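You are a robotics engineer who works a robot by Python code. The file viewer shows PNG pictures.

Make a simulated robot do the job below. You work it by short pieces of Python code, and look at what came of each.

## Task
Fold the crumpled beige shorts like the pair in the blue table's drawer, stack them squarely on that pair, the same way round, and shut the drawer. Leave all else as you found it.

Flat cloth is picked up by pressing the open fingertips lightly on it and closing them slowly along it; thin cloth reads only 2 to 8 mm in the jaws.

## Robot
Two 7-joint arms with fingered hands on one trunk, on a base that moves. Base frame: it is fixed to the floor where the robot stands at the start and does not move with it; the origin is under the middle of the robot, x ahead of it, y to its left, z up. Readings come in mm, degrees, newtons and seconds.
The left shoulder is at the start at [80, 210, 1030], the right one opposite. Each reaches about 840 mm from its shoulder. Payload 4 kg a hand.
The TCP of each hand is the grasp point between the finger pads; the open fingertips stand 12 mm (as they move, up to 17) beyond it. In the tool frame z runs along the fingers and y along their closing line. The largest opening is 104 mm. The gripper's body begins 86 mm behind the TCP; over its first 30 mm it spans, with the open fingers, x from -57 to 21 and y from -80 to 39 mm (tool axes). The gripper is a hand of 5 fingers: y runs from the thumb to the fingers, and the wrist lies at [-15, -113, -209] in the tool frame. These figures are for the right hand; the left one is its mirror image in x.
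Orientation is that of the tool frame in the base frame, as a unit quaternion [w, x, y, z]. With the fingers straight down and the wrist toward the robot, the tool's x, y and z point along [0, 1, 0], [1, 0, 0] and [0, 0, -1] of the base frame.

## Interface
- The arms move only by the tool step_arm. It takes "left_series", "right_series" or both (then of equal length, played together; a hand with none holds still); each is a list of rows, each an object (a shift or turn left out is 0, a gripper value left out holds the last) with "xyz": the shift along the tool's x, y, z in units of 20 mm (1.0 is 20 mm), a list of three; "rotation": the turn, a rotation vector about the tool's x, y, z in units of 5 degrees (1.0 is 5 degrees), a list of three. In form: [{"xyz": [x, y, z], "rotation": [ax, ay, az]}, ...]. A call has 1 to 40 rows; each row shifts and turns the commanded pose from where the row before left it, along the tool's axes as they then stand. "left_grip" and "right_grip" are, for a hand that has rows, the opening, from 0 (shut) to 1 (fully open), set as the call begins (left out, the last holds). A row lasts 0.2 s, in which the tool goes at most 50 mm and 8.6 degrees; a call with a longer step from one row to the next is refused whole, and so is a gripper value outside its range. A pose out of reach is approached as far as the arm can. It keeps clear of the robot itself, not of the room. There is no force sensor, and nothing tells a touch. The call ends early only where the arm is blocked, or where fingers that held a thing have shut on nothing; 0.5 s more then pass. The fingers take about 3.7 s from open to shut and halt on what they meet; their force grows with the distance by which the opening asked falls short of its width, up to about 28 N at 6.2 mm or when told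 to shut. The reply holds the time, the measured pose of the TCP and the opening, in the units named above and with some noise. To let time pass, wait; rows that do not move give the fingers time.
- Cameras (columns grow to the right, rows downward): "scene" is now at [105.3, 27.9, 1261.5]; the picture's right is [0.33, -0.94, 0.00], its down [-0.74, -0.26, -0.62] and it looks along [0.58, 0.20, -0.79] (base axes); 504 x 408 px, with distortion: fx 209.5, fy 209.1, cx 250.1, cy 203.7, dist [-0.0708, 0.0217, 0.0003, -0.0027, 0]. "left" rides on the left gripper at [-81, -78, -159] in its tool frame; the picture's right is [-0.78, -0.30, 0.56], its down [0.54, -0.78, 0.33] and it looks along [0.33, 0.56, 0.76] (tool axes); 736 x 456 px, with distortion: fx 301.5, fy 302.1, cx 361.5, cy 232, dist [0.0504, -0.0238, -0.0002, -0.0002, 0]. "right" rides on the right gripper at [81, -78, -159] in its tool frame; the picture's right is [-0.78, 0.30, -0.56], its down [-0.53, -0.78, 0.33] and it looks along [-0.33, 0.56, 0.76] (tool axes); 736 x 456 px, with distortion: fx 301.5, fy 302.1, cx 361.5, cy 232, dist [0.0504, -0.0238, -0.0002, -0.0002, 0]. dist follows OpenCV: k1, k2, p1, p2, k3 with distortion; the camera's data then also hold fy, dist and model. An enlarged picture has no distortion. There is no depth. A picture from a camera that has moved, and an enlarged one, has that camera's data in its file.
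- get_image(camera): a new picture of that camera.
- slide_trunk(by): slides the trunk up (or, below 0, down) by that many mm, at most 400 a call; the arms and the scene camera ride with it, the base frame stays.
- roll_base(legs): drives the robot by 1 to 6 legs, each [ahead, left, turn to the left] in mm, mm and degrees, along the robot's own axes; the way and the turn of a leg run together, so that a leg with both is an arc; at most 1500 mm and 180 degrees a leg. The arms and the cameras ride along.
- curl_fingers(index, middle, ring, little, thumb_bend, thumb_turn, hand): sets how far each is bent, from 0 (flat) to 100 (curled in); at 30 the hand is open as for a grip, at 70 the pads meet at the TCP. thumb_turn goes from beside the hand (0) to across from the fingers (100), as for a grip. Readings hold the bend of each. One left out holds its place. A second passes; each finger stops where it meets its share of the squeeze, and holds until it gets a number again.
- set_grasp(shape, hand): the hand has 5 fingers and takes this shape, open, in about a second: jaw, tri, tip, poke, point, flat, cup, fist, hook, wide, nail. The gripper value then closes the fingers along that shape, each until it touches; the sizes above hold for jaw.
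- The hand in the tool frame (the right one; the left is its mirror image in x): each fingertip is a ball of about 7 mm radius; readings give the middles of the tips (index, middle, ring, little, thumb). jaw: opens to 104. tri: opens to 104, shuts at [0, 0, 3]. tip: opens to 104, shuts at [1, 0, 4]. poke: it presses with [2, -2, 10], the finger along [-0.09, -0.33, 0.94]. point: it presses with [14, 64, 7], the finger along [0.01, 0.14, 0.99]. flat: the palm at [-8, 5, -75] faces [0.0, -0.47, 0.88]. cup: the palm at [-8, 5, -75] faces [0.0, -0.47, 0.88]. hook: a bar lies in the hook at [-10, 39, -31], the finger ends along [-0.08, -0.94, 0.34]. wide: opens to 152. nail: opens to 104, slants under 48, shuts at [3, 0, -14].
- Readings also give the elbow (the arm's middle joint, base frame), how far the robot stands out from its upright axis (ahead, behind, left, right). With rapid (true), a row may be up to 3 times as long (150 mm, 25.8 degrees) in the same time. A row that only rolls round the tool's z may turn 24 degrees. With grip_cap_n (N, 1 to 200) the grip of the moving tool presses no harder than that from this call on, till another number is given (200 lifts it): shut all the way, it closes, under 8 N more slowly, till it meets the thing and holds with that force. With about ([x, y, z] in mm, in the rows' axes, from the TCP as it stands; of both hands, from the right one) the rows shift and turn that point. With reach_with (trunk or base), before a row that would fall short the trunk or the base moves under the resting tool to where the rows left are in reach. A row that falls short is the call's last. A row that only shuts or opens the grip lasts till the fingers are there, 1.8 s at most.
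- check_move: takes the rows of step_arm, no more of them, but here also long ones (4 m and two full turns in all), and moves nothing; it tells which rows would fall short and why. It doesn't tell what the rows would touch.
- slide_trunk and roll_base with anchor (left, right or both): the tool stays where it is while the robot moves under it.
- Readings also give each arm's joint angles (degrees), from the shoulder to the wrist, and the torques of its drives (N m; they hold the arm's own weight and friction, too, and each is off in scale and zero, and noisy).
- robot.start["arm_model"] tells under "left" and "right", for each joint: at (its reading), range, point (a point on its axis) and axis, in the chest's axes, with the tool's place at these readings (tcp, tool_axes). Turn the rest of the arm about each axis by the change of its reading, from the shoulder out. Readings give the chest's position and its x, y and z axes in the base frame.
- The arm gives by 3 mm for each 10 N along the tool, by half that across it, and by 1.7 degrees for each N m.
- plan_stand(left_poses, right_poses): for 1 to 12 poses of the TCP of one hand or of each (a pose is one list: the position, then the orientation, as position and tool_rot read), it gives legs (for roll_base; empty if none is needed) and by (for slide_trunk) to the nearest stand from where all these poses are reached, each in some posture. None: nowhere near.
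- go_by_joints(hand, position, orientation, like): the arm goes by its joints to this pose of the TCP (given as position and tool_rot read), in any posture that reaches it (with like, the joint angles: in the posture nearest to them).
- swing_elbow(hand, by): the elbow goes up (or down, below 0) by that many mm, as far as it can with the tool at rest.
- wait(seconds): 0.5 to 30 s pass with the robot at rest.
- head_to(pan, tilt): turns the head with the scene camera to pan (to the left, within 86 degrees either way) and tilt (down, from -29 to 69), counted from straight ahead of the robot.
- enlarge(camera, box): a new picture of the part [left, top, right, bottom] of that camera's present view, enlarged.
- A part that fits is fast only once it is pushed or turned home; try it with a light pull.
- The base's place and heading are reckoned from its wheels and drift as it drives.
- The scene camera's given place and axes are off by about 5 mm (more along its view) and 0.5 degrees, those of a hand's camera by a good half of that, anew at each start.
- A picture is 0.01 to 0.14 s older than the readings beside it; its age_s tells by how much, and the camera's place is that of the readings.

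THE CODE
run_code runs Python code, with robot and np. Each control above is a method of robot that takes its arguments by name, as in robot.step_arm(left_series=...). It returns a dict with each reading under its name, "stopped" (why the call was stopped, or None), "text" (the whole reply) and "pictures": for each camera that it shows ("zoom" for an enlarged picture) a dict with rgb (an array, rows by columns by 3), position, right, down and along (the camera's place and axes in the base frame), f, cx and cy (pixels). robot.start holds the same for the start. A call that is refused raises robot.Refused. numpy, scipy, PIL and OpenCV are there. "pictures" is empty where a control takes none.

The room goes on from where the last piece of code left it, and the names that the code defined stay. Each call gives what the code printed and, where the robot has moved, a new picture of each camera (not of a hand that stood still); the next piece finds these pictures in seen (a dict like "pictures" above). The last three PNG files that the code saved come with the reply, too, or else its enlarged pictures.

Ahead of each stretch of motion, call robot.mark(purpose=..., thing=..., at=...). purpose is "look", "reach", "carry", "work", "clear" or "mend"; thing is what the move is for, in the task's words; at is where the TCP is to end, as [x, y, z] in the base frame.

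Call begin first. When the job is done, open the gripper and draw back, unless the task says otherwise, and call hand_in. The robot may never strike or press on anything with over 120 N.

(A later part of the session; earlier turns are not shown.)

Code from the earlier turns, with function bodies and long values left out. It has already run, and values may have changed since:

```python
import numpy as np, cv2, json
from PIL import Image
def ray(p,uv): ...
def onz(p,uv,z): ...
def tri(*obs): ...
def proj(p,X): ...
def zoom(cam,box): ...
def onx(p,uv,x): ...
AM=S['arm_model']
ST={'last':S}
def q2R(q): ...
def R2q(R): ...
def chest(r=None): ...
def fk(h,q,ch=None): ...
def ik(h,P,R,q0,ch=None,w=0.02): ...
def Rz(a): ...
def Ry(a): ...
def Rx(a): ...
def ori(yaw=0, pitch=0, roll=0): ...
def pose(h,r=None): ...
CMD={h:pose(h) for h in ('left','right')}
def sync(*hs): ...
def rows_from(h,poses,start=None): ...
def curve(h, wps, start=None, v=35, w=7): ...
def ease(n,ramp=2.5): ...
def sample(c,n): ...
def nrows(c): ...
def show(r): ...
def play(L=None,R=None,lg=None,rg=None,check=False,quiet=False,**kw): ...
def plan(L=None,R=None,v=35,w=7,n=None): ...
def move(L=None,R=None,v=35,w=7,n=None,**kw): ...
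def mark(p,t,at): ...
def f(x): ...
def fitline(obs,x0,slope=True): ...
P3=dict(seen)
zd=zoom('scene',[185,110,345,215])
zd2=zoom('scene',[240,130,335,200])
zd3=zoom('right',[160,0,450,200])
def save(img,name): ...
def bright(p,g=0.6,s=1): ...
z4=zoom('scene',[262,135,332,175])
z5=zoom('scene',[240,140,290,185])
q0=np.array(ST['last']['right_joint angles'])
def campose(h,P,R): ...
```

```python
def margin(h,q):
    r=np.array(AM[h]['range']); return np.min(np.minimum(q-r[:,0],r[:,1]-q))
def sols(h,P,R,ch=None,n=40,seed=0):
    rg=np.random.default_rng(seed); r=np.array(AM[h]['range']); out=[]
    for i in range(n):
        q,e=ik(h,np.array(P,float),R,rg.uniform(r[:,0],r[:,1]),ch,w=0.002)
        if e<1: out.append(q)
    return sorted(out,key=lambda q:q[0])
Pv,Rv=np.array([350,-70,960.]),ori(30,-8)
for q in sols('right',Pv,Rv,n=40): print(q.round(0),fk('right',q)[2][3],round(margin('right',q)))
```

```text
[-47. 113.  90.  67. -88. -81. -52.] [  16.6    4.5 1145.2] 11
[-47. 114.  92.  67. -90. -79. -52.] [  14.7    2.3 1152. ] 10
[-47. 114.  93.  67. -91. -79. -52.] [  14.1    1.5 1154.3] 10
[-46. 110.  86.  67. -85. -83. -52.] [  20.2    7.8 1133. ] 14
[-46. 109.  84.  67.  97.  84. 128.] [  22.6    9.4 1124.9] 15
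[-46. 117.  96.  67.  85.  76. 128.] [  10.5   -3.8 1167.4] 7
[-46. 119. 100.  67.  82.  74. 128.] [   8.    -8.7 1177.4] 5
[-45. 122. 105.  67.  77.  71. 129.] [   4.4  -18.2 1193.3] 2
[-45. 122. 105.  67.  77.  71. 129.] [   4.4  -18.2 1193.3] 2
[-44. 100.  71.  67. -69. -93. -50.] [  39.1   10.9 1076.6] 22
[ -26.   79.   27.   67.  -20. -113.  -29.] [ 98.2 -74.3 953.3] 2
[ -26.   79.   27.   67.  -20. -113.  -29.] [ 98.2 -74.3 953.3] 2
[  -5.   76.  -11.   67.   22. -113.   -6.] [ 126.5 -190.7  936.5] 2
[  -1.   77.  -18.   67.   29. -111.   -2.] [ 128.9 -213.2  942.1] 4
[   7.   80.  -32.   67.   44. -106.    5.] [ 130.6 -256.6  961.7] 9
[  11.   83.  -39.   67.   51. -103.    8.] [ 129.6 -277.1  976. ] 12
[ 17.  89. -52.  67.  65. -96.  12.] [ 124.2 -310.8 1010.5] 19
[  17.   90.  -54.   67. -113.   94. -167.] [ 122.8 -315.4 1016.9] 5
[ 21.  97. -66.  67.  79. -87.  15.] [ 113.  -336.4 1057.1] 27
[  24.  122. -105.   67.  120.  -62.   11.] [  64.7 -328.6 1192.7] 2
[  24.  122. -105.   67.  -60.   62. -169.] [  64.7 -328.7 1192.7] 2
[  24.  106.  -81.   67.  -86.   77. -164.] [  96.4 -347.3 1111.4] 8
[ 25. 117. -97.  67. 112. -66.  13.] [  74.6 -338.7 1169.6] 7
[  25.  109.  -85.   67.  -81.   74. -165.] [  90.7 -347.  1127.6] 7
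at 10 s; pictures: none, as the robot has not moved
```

```python
qv,e=ik('right',Pv,Rv,[21,97,-66,67,79,-87,15])
for t in np.linspace(0,1,11):
    p,R,pts=fk('right',q0+(qv-q0)*t); print('   ',p,'tip',p+R@[0,60,10],'elb',pts[3],'wr',pts[5])
print(fk('left',ST['last']['left_joint angles'])[2])
```

```text
[184.9 -39.9 839.6] tip [244.9 -39.6 829.6] elb [-127.7   17.   835.8] wr [  71.5  -55.3 1049. ]
    [232.4  15.9 911.9] tip [292.5  25.  913.9] elb [-81.6  19.  851.6] wr [  88.   -48.5 1090.6]
    [261.   57.8 990.1] tip [ 317.9   74.2 1003.9] elb [-34.   10.7 868.9] wr [  99.3  -44.3 1132.7]
    [ 272.1   89.1 1058.6] tip [ 323.5  112.3 1081.6] elb [ 12.6  -8.5 887.6] wr [ 106.4  -40.2 1171.4]
    [ 272.6  112.6 1105.2] tip [ 317.7  142.5 1133. ] elb [ 55.3 -38.1 907.8] wr [ 112.3  -34.6 1203. ]
    [ 271.9  127.7 1123.8] tip [ 311.9  164.2 1151.5] elb [ 91.5 -77.2 929.6] wr [ 121.2  -27.5 1224.6]
    [ 277.6  130.1 1115.1] tip [ 315.2  172.1 1138. ] elb [ 118.8 -124.1  952.8] wr [ 137.4  -21.4 1234.7]
    [ 292.5  114.  1085.2] tip [ 331.   158.9 1099.6] elb [ 135.4 -176.4  977.3] wr [ 163.8  -21.5 1233.4]
    [ 314.    74.9 1043.3] tip [ 355.8  118.9 1047. ] elb [ 140.1 -231.2 1003. ] wr [ 200.4  -34.5 1222.3]
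    [335.4  12.3 999. ] tip [381.8  50.9 991.4] elb [ 132.5 -285.5 1029.5] wr [ 243.4  -67.4 1204.2]
    [350. -70. 960.] tip [400.3 -41.  941.7] elb [ 113.2 -336.1 1056.5] wr [ 285.3 -124.6 1183. ]
[[-159.8  209.2 1100.3]
 [-159.9  209.3 1030.3]
 [-156.6  253.8  952.1]
 [-165.4  367.7  774.9]
 [-103.1  298.6  805.8]
 [  45.3  161.4  833.7]
 [ 112.2  161.5  813.2]]
at 10 s; pictures: none, as the robot has not moved
```

```python
mark('look','folded pair in the drawer',Pv)
r=robot.go_by_joints(hand='right',position=[float(x) for x in Pv],orientation=R2q(Rv),like=[float(x) for x in qv])
CMD['right']=(Pv,Rv); show(r)
P4=dict(scene=robot.get_image(camera='scene')['pictures']['scene'],right=robot.get_image(camera='right')['pictures']['right'])
z6=zoom('right',[40,50,420,370]); save(bright(z6,0.7,1.5),'a.png')
```

```text
t 14.3 stopped None base [-245.0, 3.7, 0.1] chest [-236.7, 0.8, 1028.8]
  left [261.1 147.9 728.8] err [ 0.1 -0.2 -0.5] ang 0.7 gap 0.0 q [  85.   30. -121.  115.  -34.  -50.   61.] elb [-165.0, 369.0, 773.0]
  right [350.1 -69.9 959.6] err [ 0.1  0.1 -0.4] ang 0.1 gap 103.7 q [ 21.  95. -62.  68.  76. -89.  15.] elb [115.0, -333.0, 1045.0]
at 14 s; pictures: scene, right, a.png
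```

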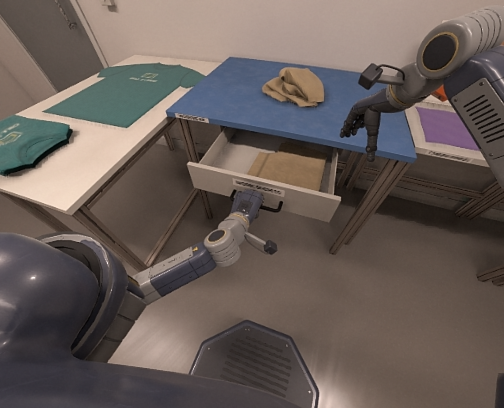

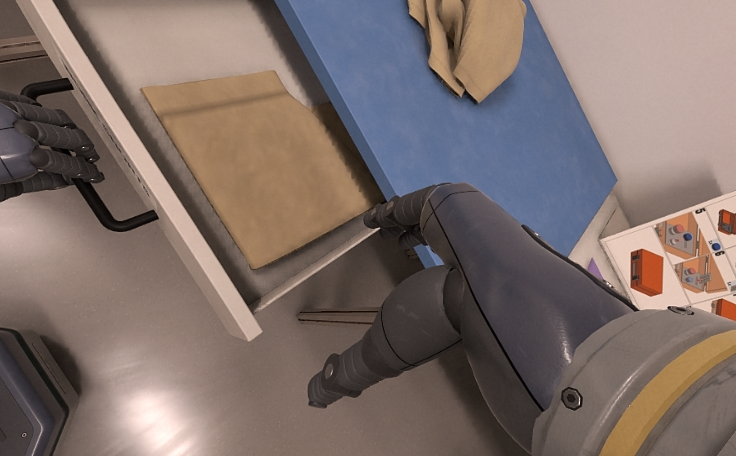

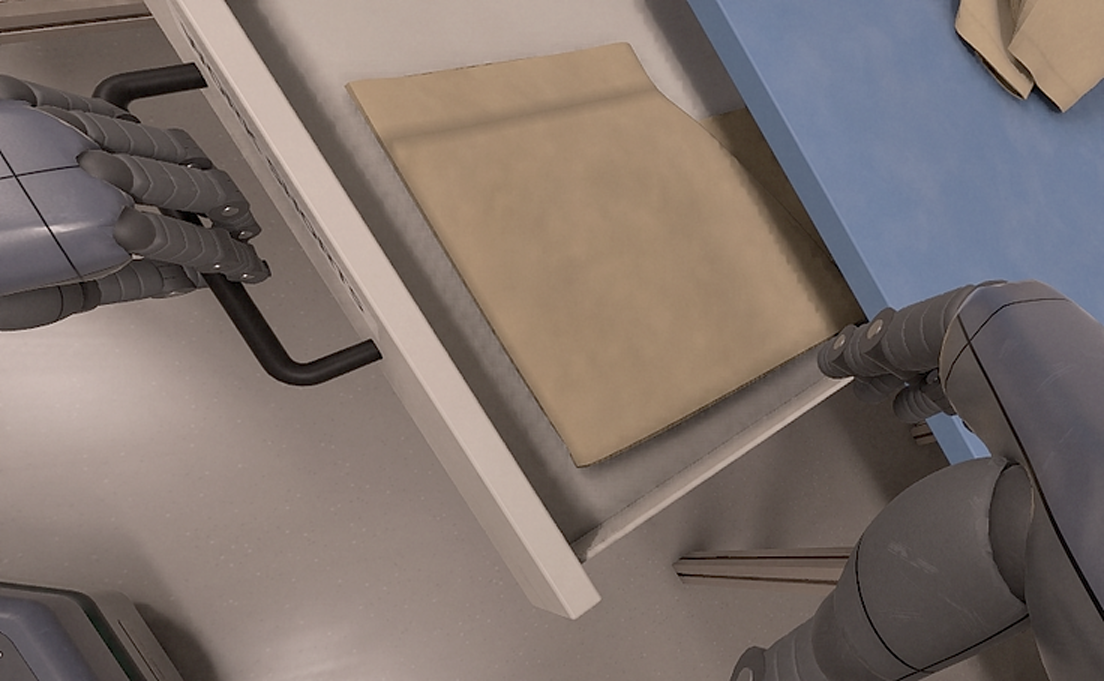

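```python
z7=zoom('right',[125,55,305,165]); save(bright(z7,0.8,1.3),'a.png')
z8=zoom('right',[205,180,375,285]); save(bright(z8,0.7,1.3),'b.png')
z9=zoom('scene',[245,130,335,200]); save(bright(z9,0.7,1.8),'c.png')
print('wb far',tri((z6,(630/1.5,43/1.5)),(zd2,(103,140))))
print('band far',tri((z6,(657/1.5,90/1.5)),(zd2,(152,149))))
for z in (705,715):
    print(z,[onz(z6,(u/1.5,v/1.5),z) for u,v in [(347,84),(578,467),(630,43)]])
print('front top right',tri((z6,(600/1.5,600/1.5)),(P4['scene'],(341,197))),tri((z6,(573/1.5,618/1.5)),(P4['scene'],(340,200))))
```

```text
wb far (array([546.9, 228.3, 708.7]), [2.0, 2.0])
band far (array([545.2, 187.3, 711.9]), [2.1, 2.1])
705 [array([358.9, 237.2, 705. ]), array([360.6, -27.5, 705. ]), array([551. , 232.8, 705. ])]
715 [array([356.6, 230.9, 715. ]), array([358.3, -27.5, 715. ]), array([544.1, 226.6, 715. ])]
front top right (array([315.8, -89.5, 801.2]), [2.6, 2.6]) (array([302. , -88.1, 802.5]), [1.8, 1.8])
at 14 s; pictures: a.png, b.png, c.png
```

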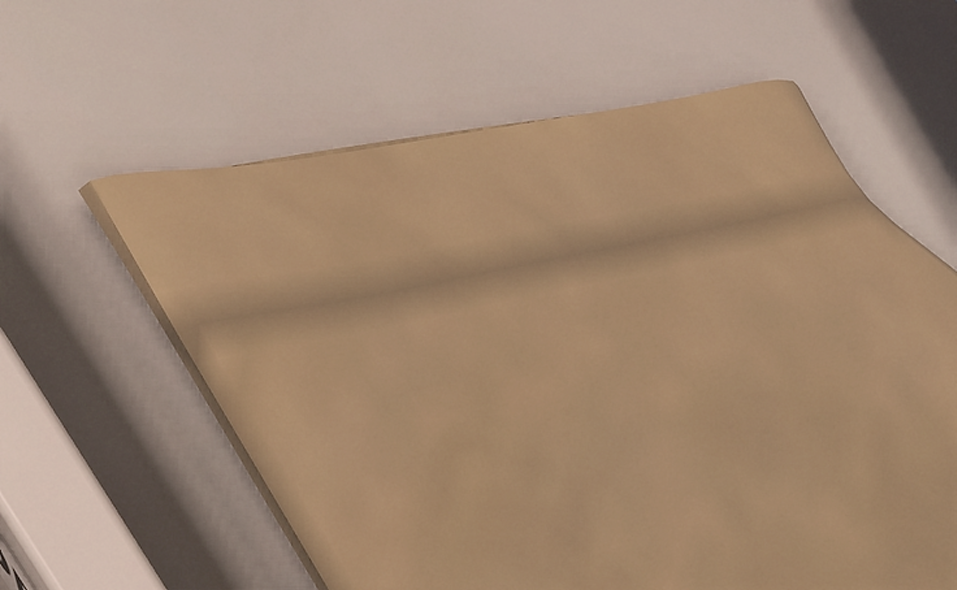

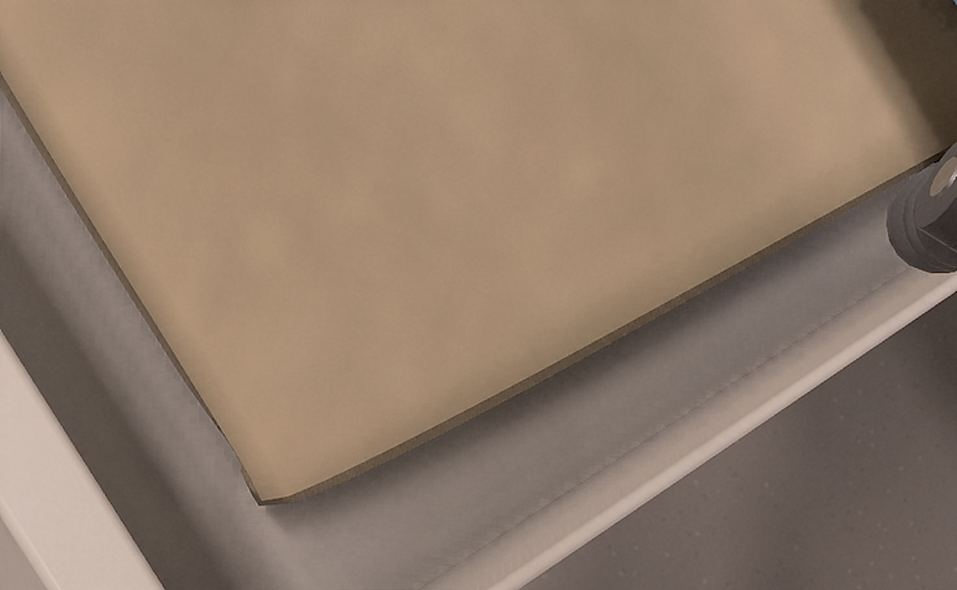

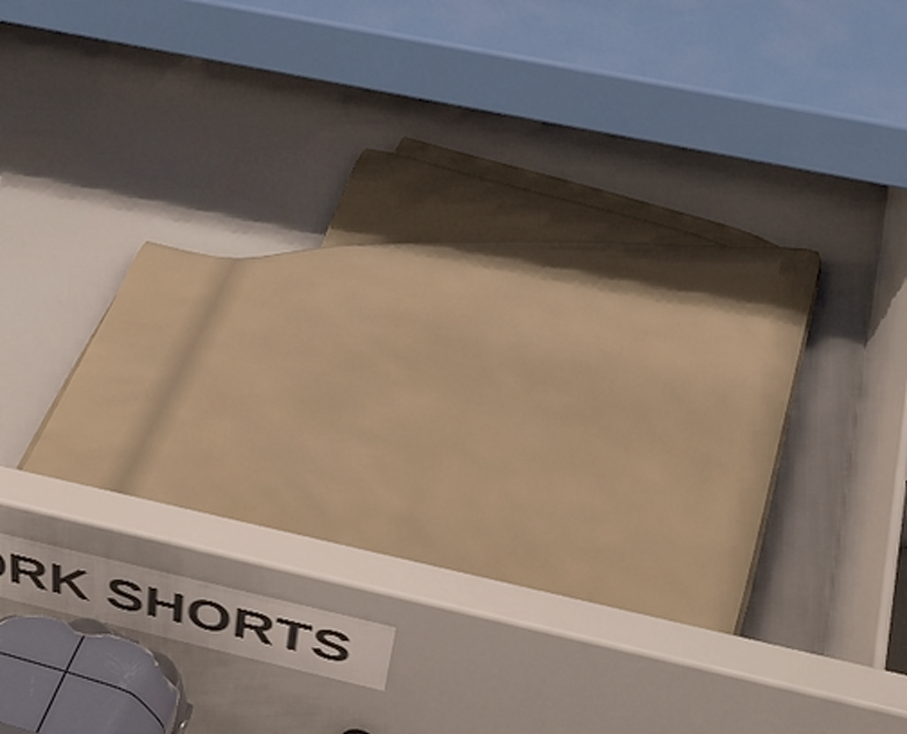

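```python
zh1=zoom('scene',[250,55,335,120])
mark('work','drawer',pose('left')[0]+[234,0,0])
r=robot.roll_base(legs=[[234,0,0]]); show(r); sync()
```

```text
t 23.2 stopped None base [-6.5, -0.7, 0.1] chest [-2.6, 2.4, 1028.8]
  left [496.6 154.1 727.7] err [235.6   6.   -1.6] ang 0.9 gap 0.0 q [  86.   30. -121.  115.  -34.  -49.   62.] elb [69.0, 371.0, 775.0]
  right [583.7 -69.5 960.2] err [233.7   0.5   0.2] ang 0.2 gap 103.7 q [ 21.  95. -62.  68.  76. -89.  15.] elb [348.0, -333.0, 1045.0]
at 23 s; pictures: scene, right, left, 035_zoom.png
```

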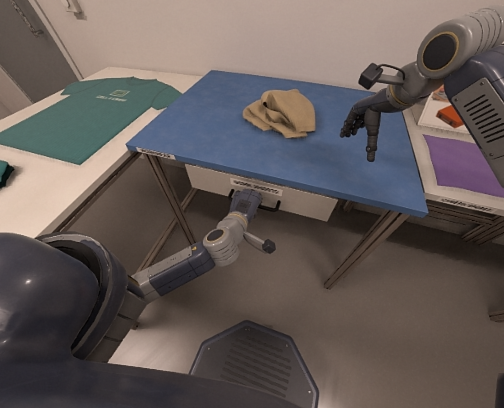

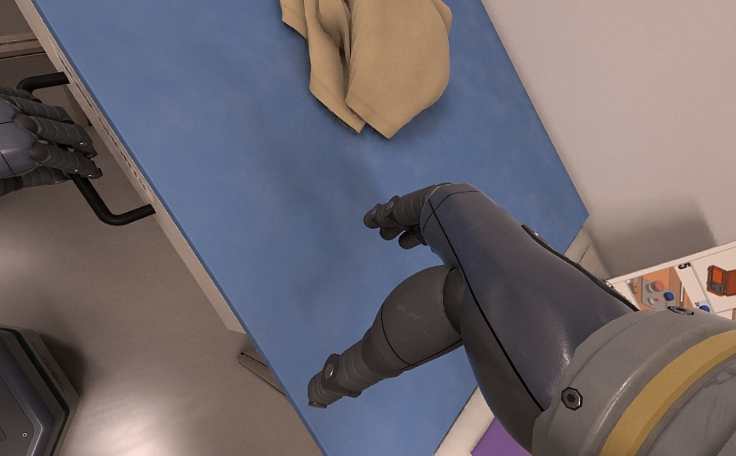

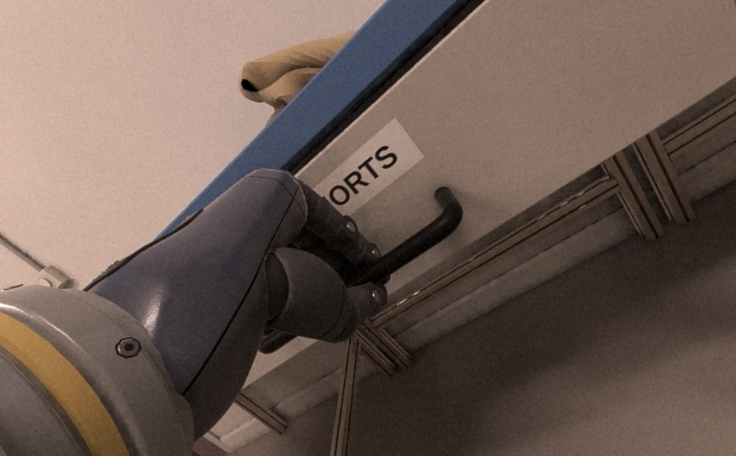

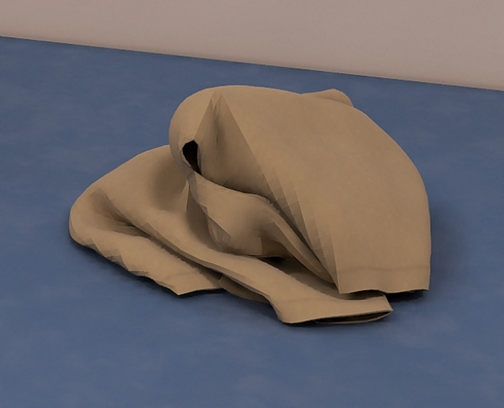

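```python
P5=dict(seen)
zh2=zoom('right',[265,0,475,150])
p,R=CMD['left']
mark('clear','drawer handle',[470,390,960])
r=play(L=[(p,R)]*3,lg=0.36,quiet=True)
print(r['left_finger_gap'])
wp=[(p-R[:,2]*45,R),([445,250,850],ori(0,22)),([470,390,960],ori(-25,0))]
move(L=wp,check=True)
r=move(L=wp,v=35,w=6)
```

```text
38.9
every row is in reach
left fingertips at the last pose, as now bent (base frame): [[491.0, 372.0, 956.0], [498.0, 388.0, 956.0], [505.0, 403.0, 960.0], [514.0, 416.0, 972.0], [446.0, 400.0, 958.0]]
t 28.3 stopped None base [-6.7, -0.8, 0.1] chest [-2.8, 2.0, 1029.2]
  left [469.8 389.3 960.7] err [-0.2 -0.7  0.7] ang 0.1 gap 39.1 q [ 76.  86. -54.  88.  93. -89. -14.] elb [132.0, 504.0, 995.0]
  right [583.6 -69.9 960.2] err [-0.1 -0.4  0. ] ang 0.0 gap 103.7 q [ 21.  95. -62.  68.  76. -89.  15.] elb [348.0, -333.0, 1045.0]
at 28 s; pictures: scene, left, 038_zoom.png
```

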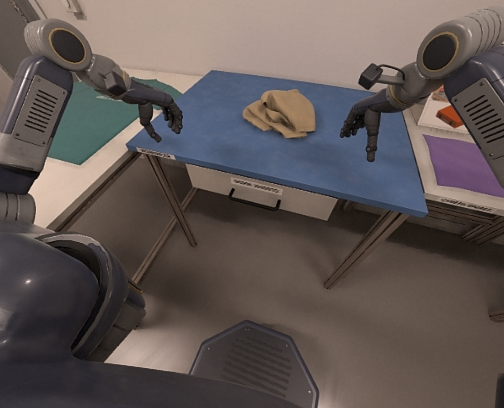

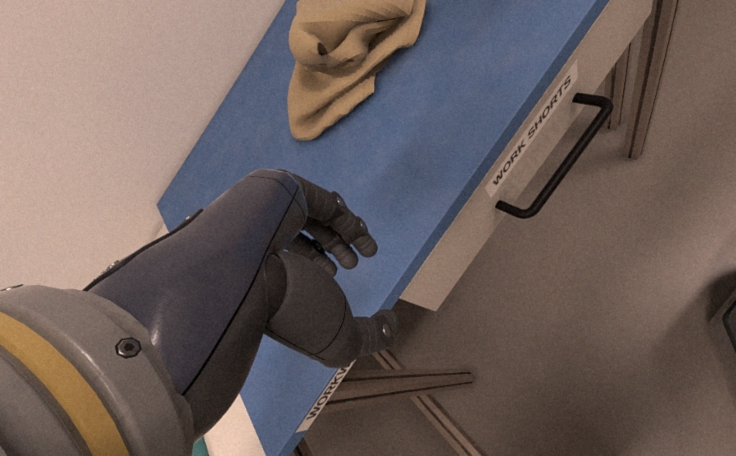

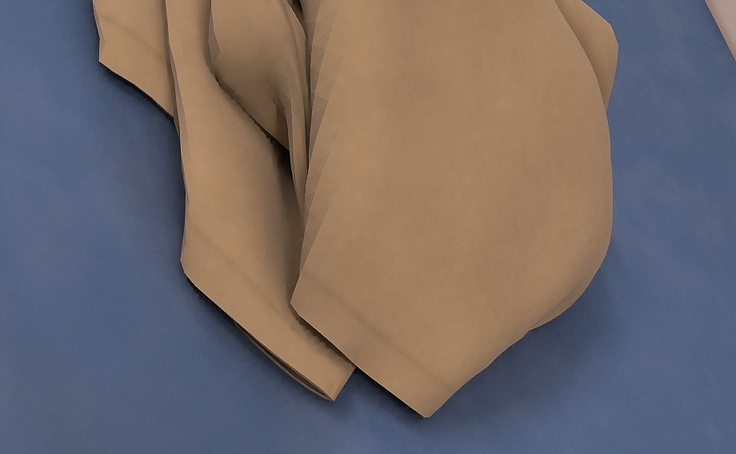

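```python
P6=dict(seen)
print('feet',onz(P6['scene'],(327,288),0),onz(P6['scene'],(194,246),0))
mark('reach','beige shorts',[770,500,1100])
r=robot.slide_trunk(by=140); ST['last']=r
r=robot.roll_base(legs=[[290,140,0]]); ST['last']=r; sync(); show(r)
r=robot.head_to(pan=0,tilt=55); ST['last']=r
```

```text
feet [ 584.  -283.3    0. ] [567.9 587.9   0. ]
t 33.6 stopped None base [280.9, 139.9, -0.2] chest [281.6, 141.7, 1165.9]
  left [ 753.3  530.2 1100.6] err [0. 0. 0.] ang 0.0 gap 39.1 q [ 76.  87. -55.  87.  94. -89. -13.] elb [413.0, 645.0, 1137.0]
  right [ 867.7   71.  1100.2] err [0. 0. 0.] ang 0.0 gap 103.7 q [ 21.  95. -62.  68.  76. -89.  15.] elb [633.0, -193.0, 1184.0]
at 35 s; pictures: scene, right, left
```

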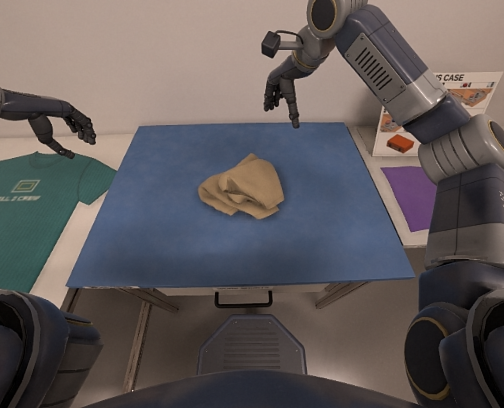

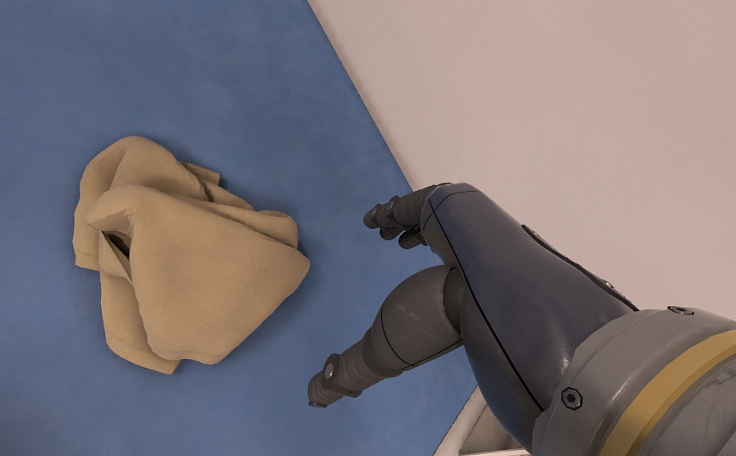

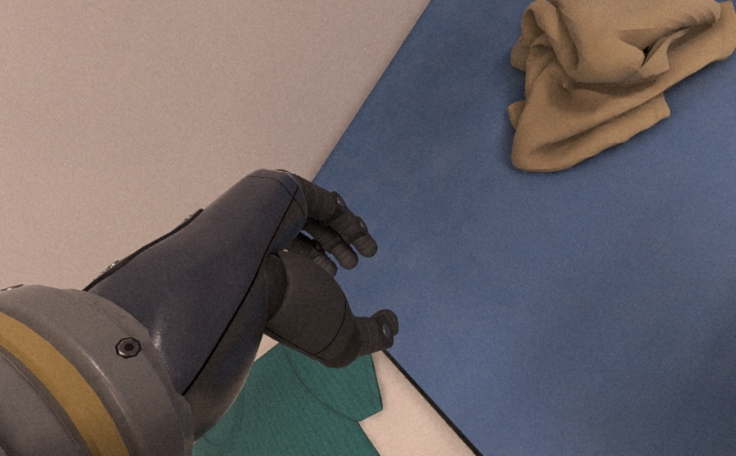

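```python
P7=dict(seen)
print(P7['scene']['position'])
zs1=zoom('scene',[188,143,296,230]); save(bright(zs1,0.8,2),'a.png')
zr1=zoom('right',[40,120,340,390]); save(bright(zr1,0.9,1.7),'b.png')
zl1=zoom('left',[480,0,736,180]); save(bright(zl1,0.7,1.5),'c.png')
for z in (835,840,845): print(z,[onz(P7['scene'],uv,z)[:2] for uv in [(139,126),(344,122),(416,277),(67,285)]])
```

```text
[ 386.5  142.  1393.4]
835 [array([1206.1,  645.7]), array([1241.3, -294. ]), array([ 534.2, -310.7]), array([512.6, 624.7])]
840 [array([1198.8,  641.2]), array([1233.6, -290.1]), array([ 532.9, -306.7]), array([511.5, 620.4])]
845 [array([1191.4,  636.7]), array([1226. , -286.2]), array([ 531.6, -302.6]), array([510.3, 616.1])]
at 35 s; pictures: a.png, b.png, c.png
```

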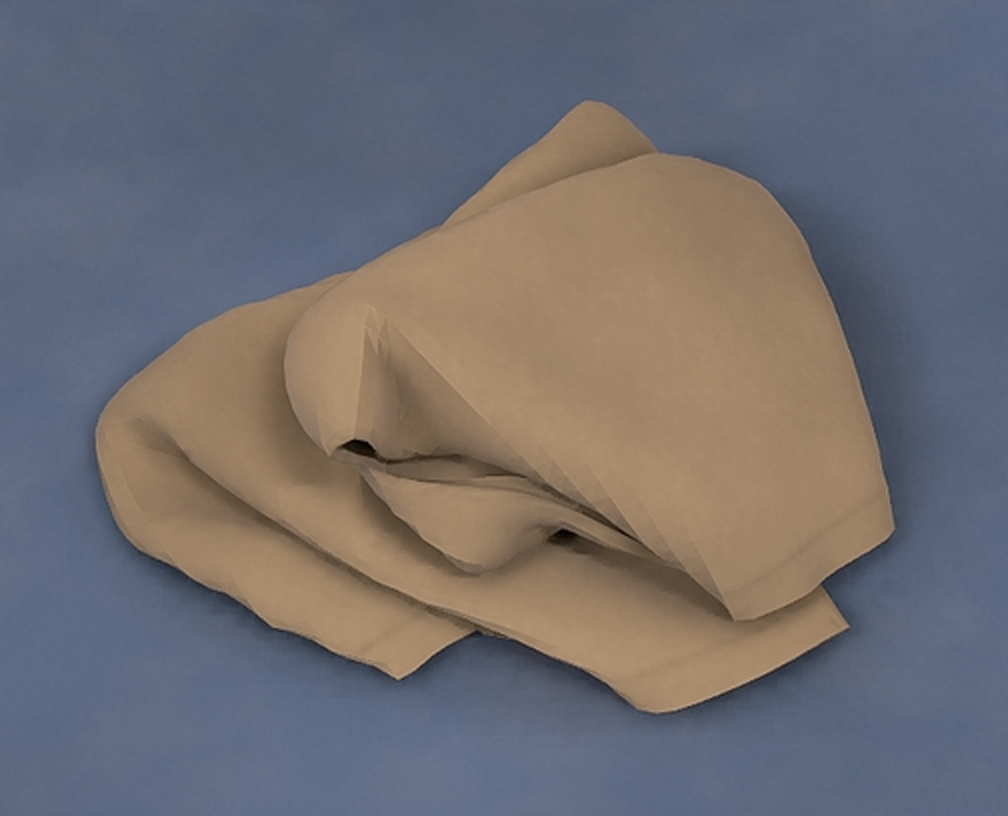

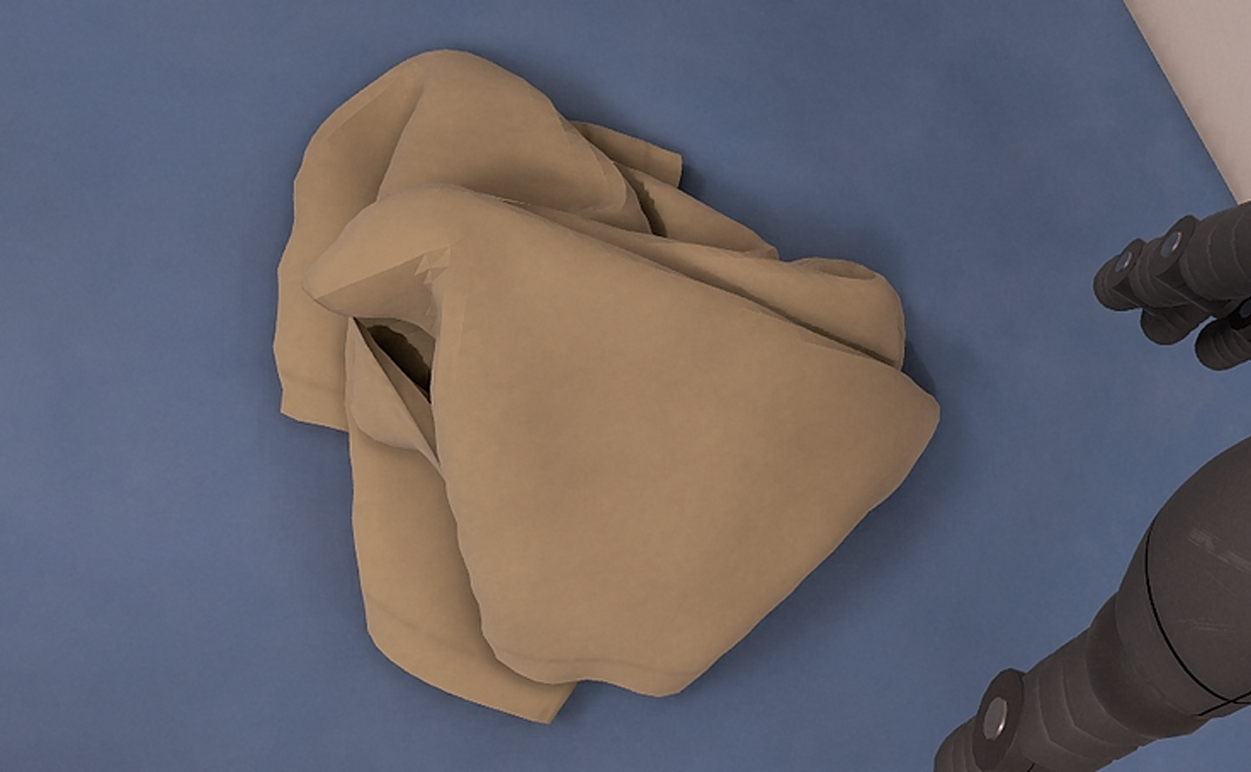

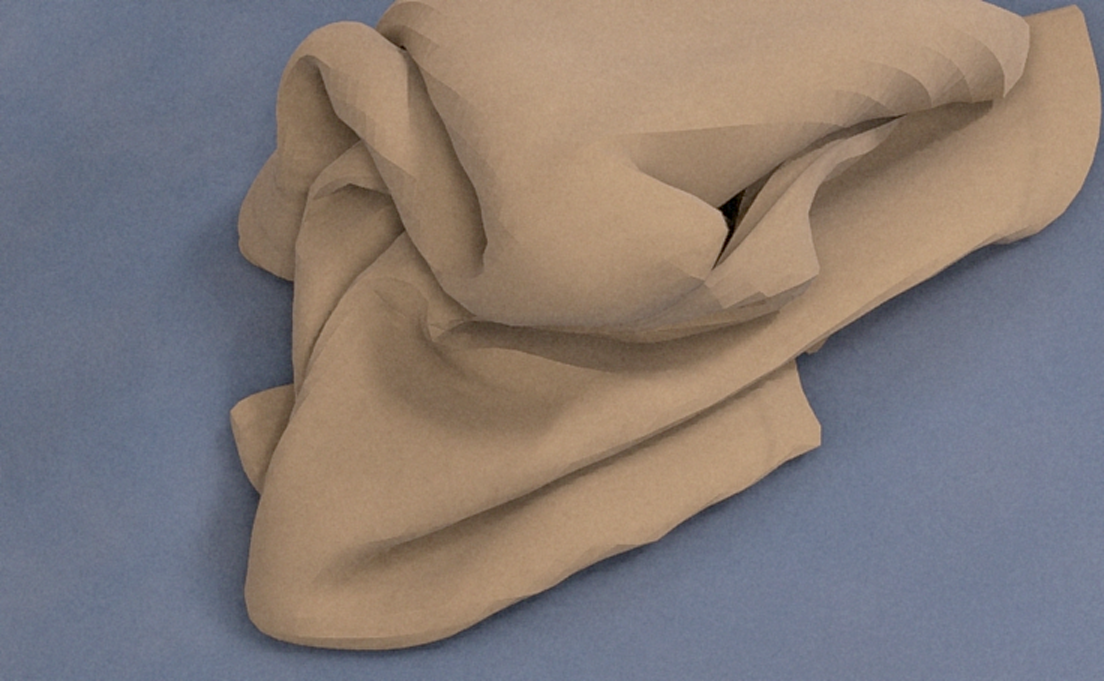

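```python
def rect(p,z,xr,yr,s=2.0,grid=50,g=0.8):
    xs=np.arange(xr[1],xr[0],-1/s); ys=np.arange(yr[1],yr[0],-1/s)
    X,Y=np.meshgrid(xs,ys,indexing='ij')
    uv=proj(p,np.stack([X.ravel(),Y.ravel(),np.full(X.size,z)],1)).reshape(X.shape+(2,)).astype(np.float32)
    im=cv2.remap(p['rgb'],uv[...,0],uv[...,1],cv2.INTER_CUBIC)
    im=np.ascontiguousarray((255*(im/255.)**g).astype(np.uint8))
    if grid:
        for x in range(int(np.ceil(xr[0]/grid))*grid,int(xr[1])+1,grid):
            v=int((xr[1]-x)*s); cv2.putText(im,str(x),(2,v-2),0,0.4,(255,255,0),1)
            for y in range(int(np.ceil(yr[0]/grid))*grid,int(yr[1])+1,grid):
                u=int((yr[1]-y)*s); cv2.drawMarker(im,(u,v),(255,255,0),cv2.MARKER_CROSS,6,1)
        for y in range(int(np.ceil(yr[0]/grid))*grid,int(yr[1])+1,grid):
            u=int((yr[1]-y)*s); cv2.putText(im,str(y),(u+2,12),0,0.4,(255,255,0),1)
    return im
a=rect(z9,710,(320,700),(-80,280),g=0.6); b=rect(z6,710,(320,700),(-80,280),g=0.7)
save(np.hstack([a,b]),'a.png')
```

```text
at 35 s; pictures: a.png
```

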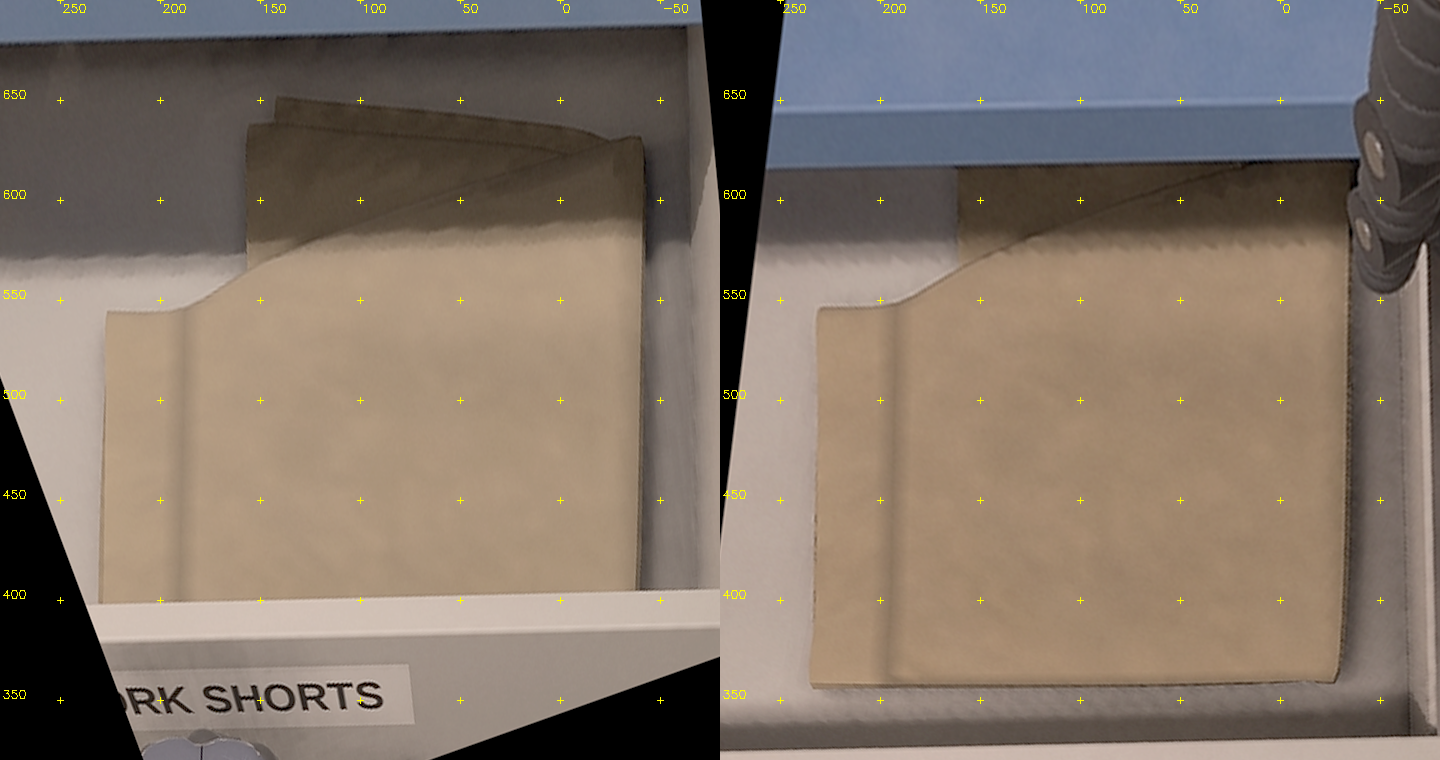

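```python
zr2=zoom('right',[70,180,190,290]); save(bright(zr2,0.8,1.5),'a.png')
zl2=zoom('left',[570,10,710,110]); save(bright(zl2,0.7,1.5),'b.png')
zs2=zoom('scene',[205,165,270,215]); save(bright(zs2,0.7,2),'c.png')
```

```text
at 35 s; pictures: a.png, b.png, c.png
```

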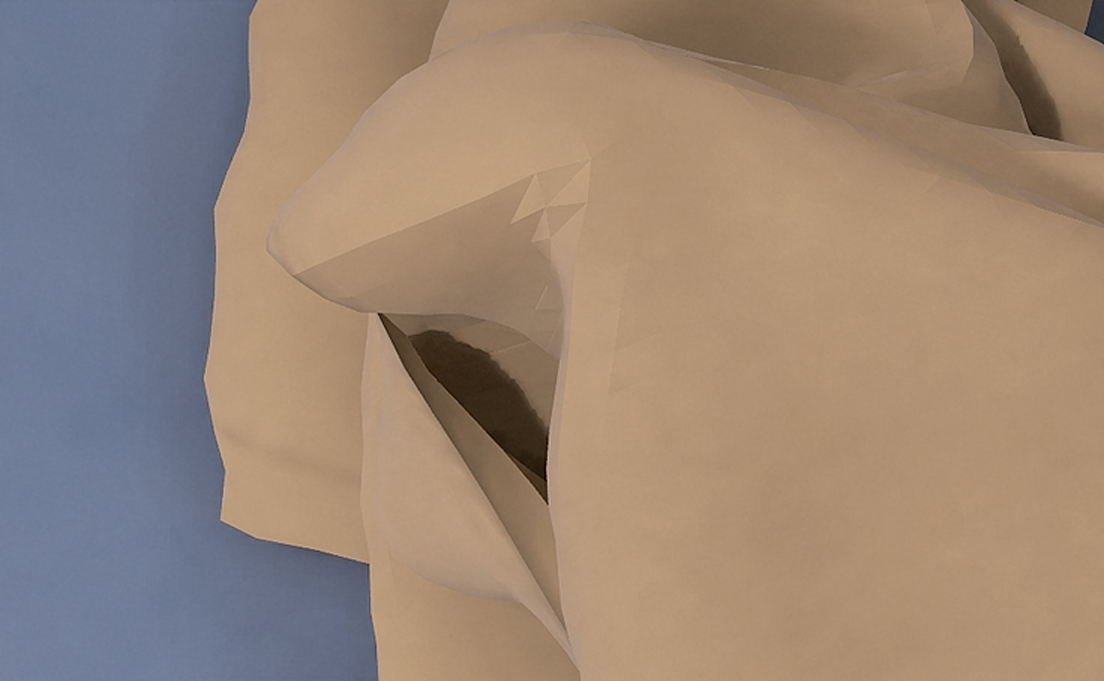

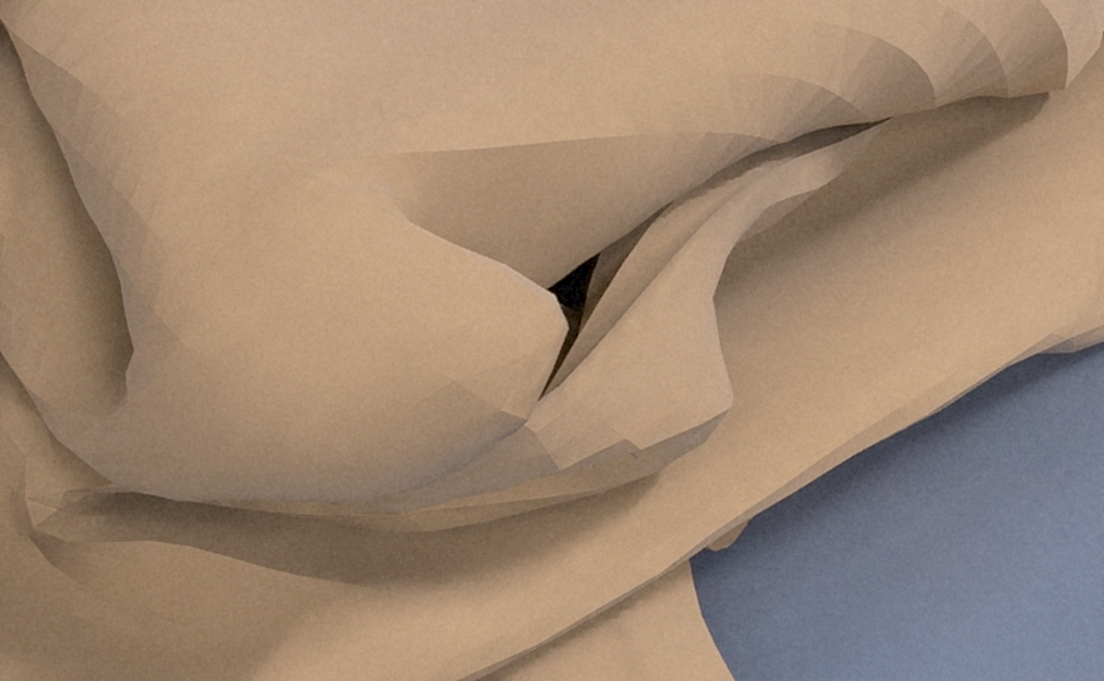

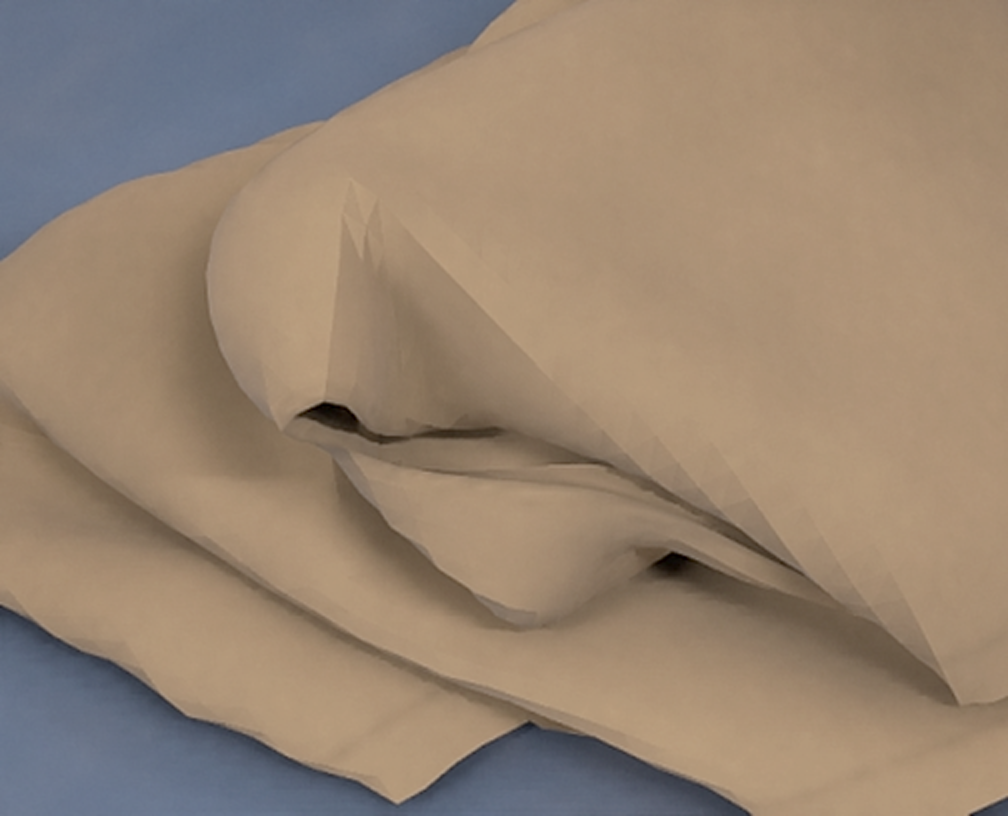

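```python
def T(*o): 
    X,e=tri(*[(p,(uv[0]/s,uv[1]/s)) for p,uv,s in o]); return X,e
print('ridge end',T((zr2,(295,275),1.5),(zs2,(325,402),2),(zl2,(555,295),1.5)))
print('tip',T((zr2,(270,248),1.5),(zs2,(280,428),2),(zl2,(527,418),1.5)))
print('ridge top',T((zr2,(590,160),1.5),(zs2,(350,180),2)))
print('vee',T((zr2,(377,313),1.5),(zs2,(335,455),2),(zl2,(540,400),1.5)))
print('lower lobe',T((zs2,(520,625),2),(zl2,(730,410),1.5)))
print('C corner',T((zr2,(221,519),1.5),(zs2,(398,803),2),(zl1,(821,443),1.5)))
print('D corner',T((zr1,(682,155),1.7),(zl1,(231,411),1.5)))
print('B corner',T((zr1,(548,723),1.7),(zs1,(850,628),2)))
print('A corner',T((zr1,(678,693),1.7),(zs1,(894,531),2)))
print('far tip',T((zr1,(940,408),1.7),(zs1,(660,153),2)))
a=rect(zs1,870,(680,1100),(0,360),g=0.8); b=rect(zr1,870,(680,1100),(0,360),g=0.8)
save(np.hstack([a,b]),'a.png')
```

```text
ridge end (array([762.5, 211.4, 933.4]), [2.3, 4.9, 4.4])
tip (array([761.3, 220.6, 922.5]), [1.3, 2.0, 1.6])
ridge top (array([798.9, 209. , 947.2]), [1.9, 1.9])
vee (array([765.6, 210.1, 911.1]), [2.3, 3.4, 2.6])
lower lobe (array([751.6, 176.2, 873.6]), [2.7, 2.7])
C corner (array([731.3, 204.4, 840.1]), [3.0, 3.1, 1.9])
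D corner (array([904.4, 244.7, 851.9]), [0.0, 0.0])
B corner (array([749.5,  52.4, 839.2]), [3.1, 3.1])
A corner (array([791.9,  32.7, 837.2]), [2.6, 2.6])
far tip (array([939.2,  97.4, 881.2]), [14.1, 14.1])
at 35 s; pictures: a.png
```

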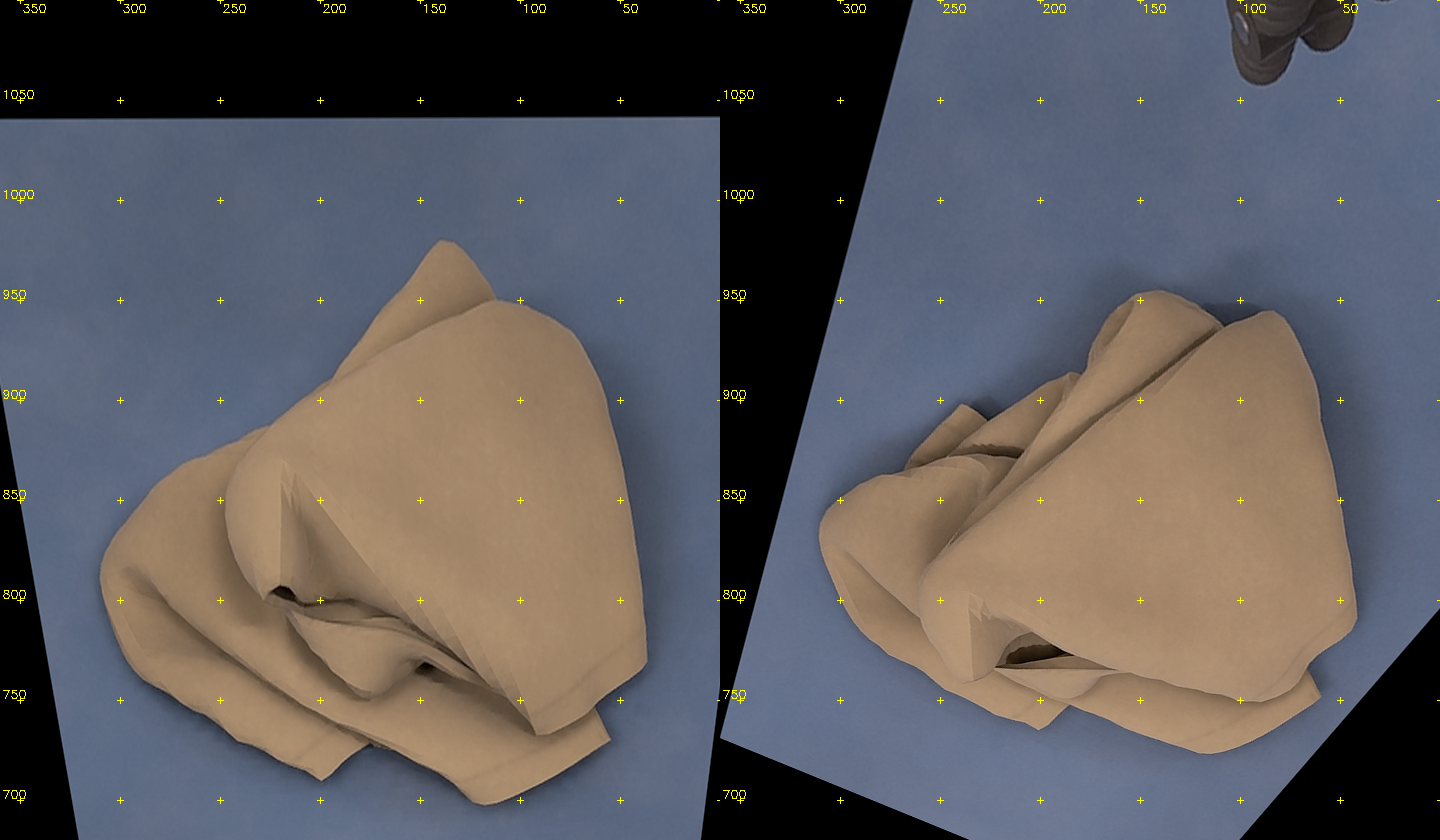

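```python
ZT=838.
Rg=ori(-12,58); G=np.array([778,216,926.]); pre=G-Rg[:,2]*55
wp=[([720,370,1030],ori(-20,30)),(pre,Rg)]
move(L=wp+[(G,Rg)],check=True)
def trace(h,poses,q=None,every=3):
    q=np.array(ST['last'][h+'_joint angles']) if q is None else q
    for i,(P,R) in enumerate(poses):
        q,e=ik(h,np.array(P,float),R,q)
        if i%every==0 or i==len(poses)-1: 
            pts=fk(h,q)[2]; print('  ',np.array(P),q.round(0),'e %.1f'%e,'elb',pts[3].round(0),'wr',pts[5].round(0))
    return q
q=trace('left',plan(L=wp+[(G,Rg)])[0])
```

```text
every row is in reach
left fingertips at the last pose, as now bent (base frame): [[794.0, 206.0, 945.0], [797.0, 223.0, 945.0], [797.0, 240.0, 948.0], [792.0, 257.0, 956.0], [766.0, 218.0, 902.0]]
   [ 751.1  524.  1098.1] [ 77.  85. -55.  89.  93. -88. -13.] e 0.0 elb [ 412.  644. 1131.] wr [ 650.  587. 1305.]
   [ 728.2  443.9 1064.1] [ 85.  69. -57. 116.  82. -74.  -0.] e 0.0 elb [ 367.  627. 1049.] wr [ 579.  520. 1234.]
   [ 720.2  350.9 1021.5] [ 93.  40. -79. 136.  50. -59.   4.] e 0.0 elb [328. 539. 935.] wr [ 526.  433. 1134.]
   [726.8 247.4 974.9] [ 105.   33. -137.  132.  -39.  -33.   58.] e 0.0 elb [299. 518. 924.] wr [ 503.  318. 1018.]
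   [770.8 216.2 929.7] [ 103.   23. -139.  114.  -75.  -28.   87.] e 0.0 elb [316. 473. 895.] wr [542. 280. 944.]
   [778. 216. 926.] [ 103.   21. -138.  112.  -76.  -26.   87.] e 0.0 elb [318. 467. 892.] wr [549. 280. 941.]
at 35 s; pictures: scene
```

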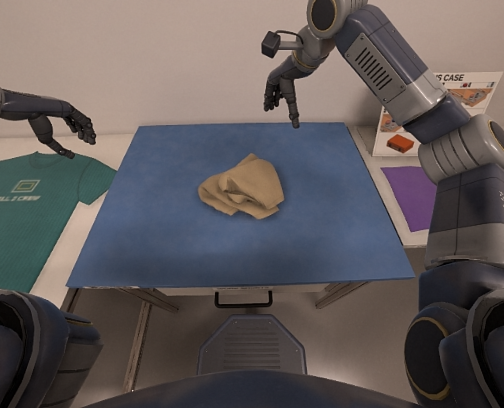

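```python
Rg=ori(-30,52); G=np.array([776,213,926.]); pre=G-Rg[:,2]*55
wp=[([725,380,1035],ori(-28,28)),(pre,Rg)]
q=trace('left',plan(L=wp+[(G,Rg)])[0],every=100)
mark('reach','waist corner of the beige shorts',G)
r=move(L=wp,lg=0.62,v=32,w=6)
P8=dict(seen); P8['left']=robot.get_image(camera='left')['pictures']['left']
print(proj(P8['left'],[[761,220,922],[762,211,933]]))
zl3=zoom('left',[270,130,520,360])
```

```text
[ 751.3  524.1 1098.2] [ 76.  85. -55.  89.  94. -88. -13.] e 0.0 elb [ 412.  644. 1131.] wr [ 651.  587. 1305.]
   [776. 213. 926.] [  95.   28. -118.  113.   28.   -9.   -3.] e 0.0 elb [328. 495. 905.] wr [580. 343. 965.]
t 38.0 stopped None base [280.9, 139.8, -0.2] chest [281.2, 140.9, 1166.4]
  left [738.5 233.9 959.6] err [ 0.  -0.8 -0.3] ang 0.3 gap 62.8 q [ 107.   33. -125.  124.   35.  -13.   -8.] elb [291.0, 512.0, 922.0]
  right [ 867.9   70.2 1100.4] err [ 0.2 -0.8  0.2] ang 0.0 gap 103.7 q [ 21.  95. -62.  68.  76. -89.  15.] elb [633.0, -192.0, 1185.0]
[[404.9 315. ]
 [405.3 294.6]]
at 38 s; pictures: scene, left, 057_zoom.png
```

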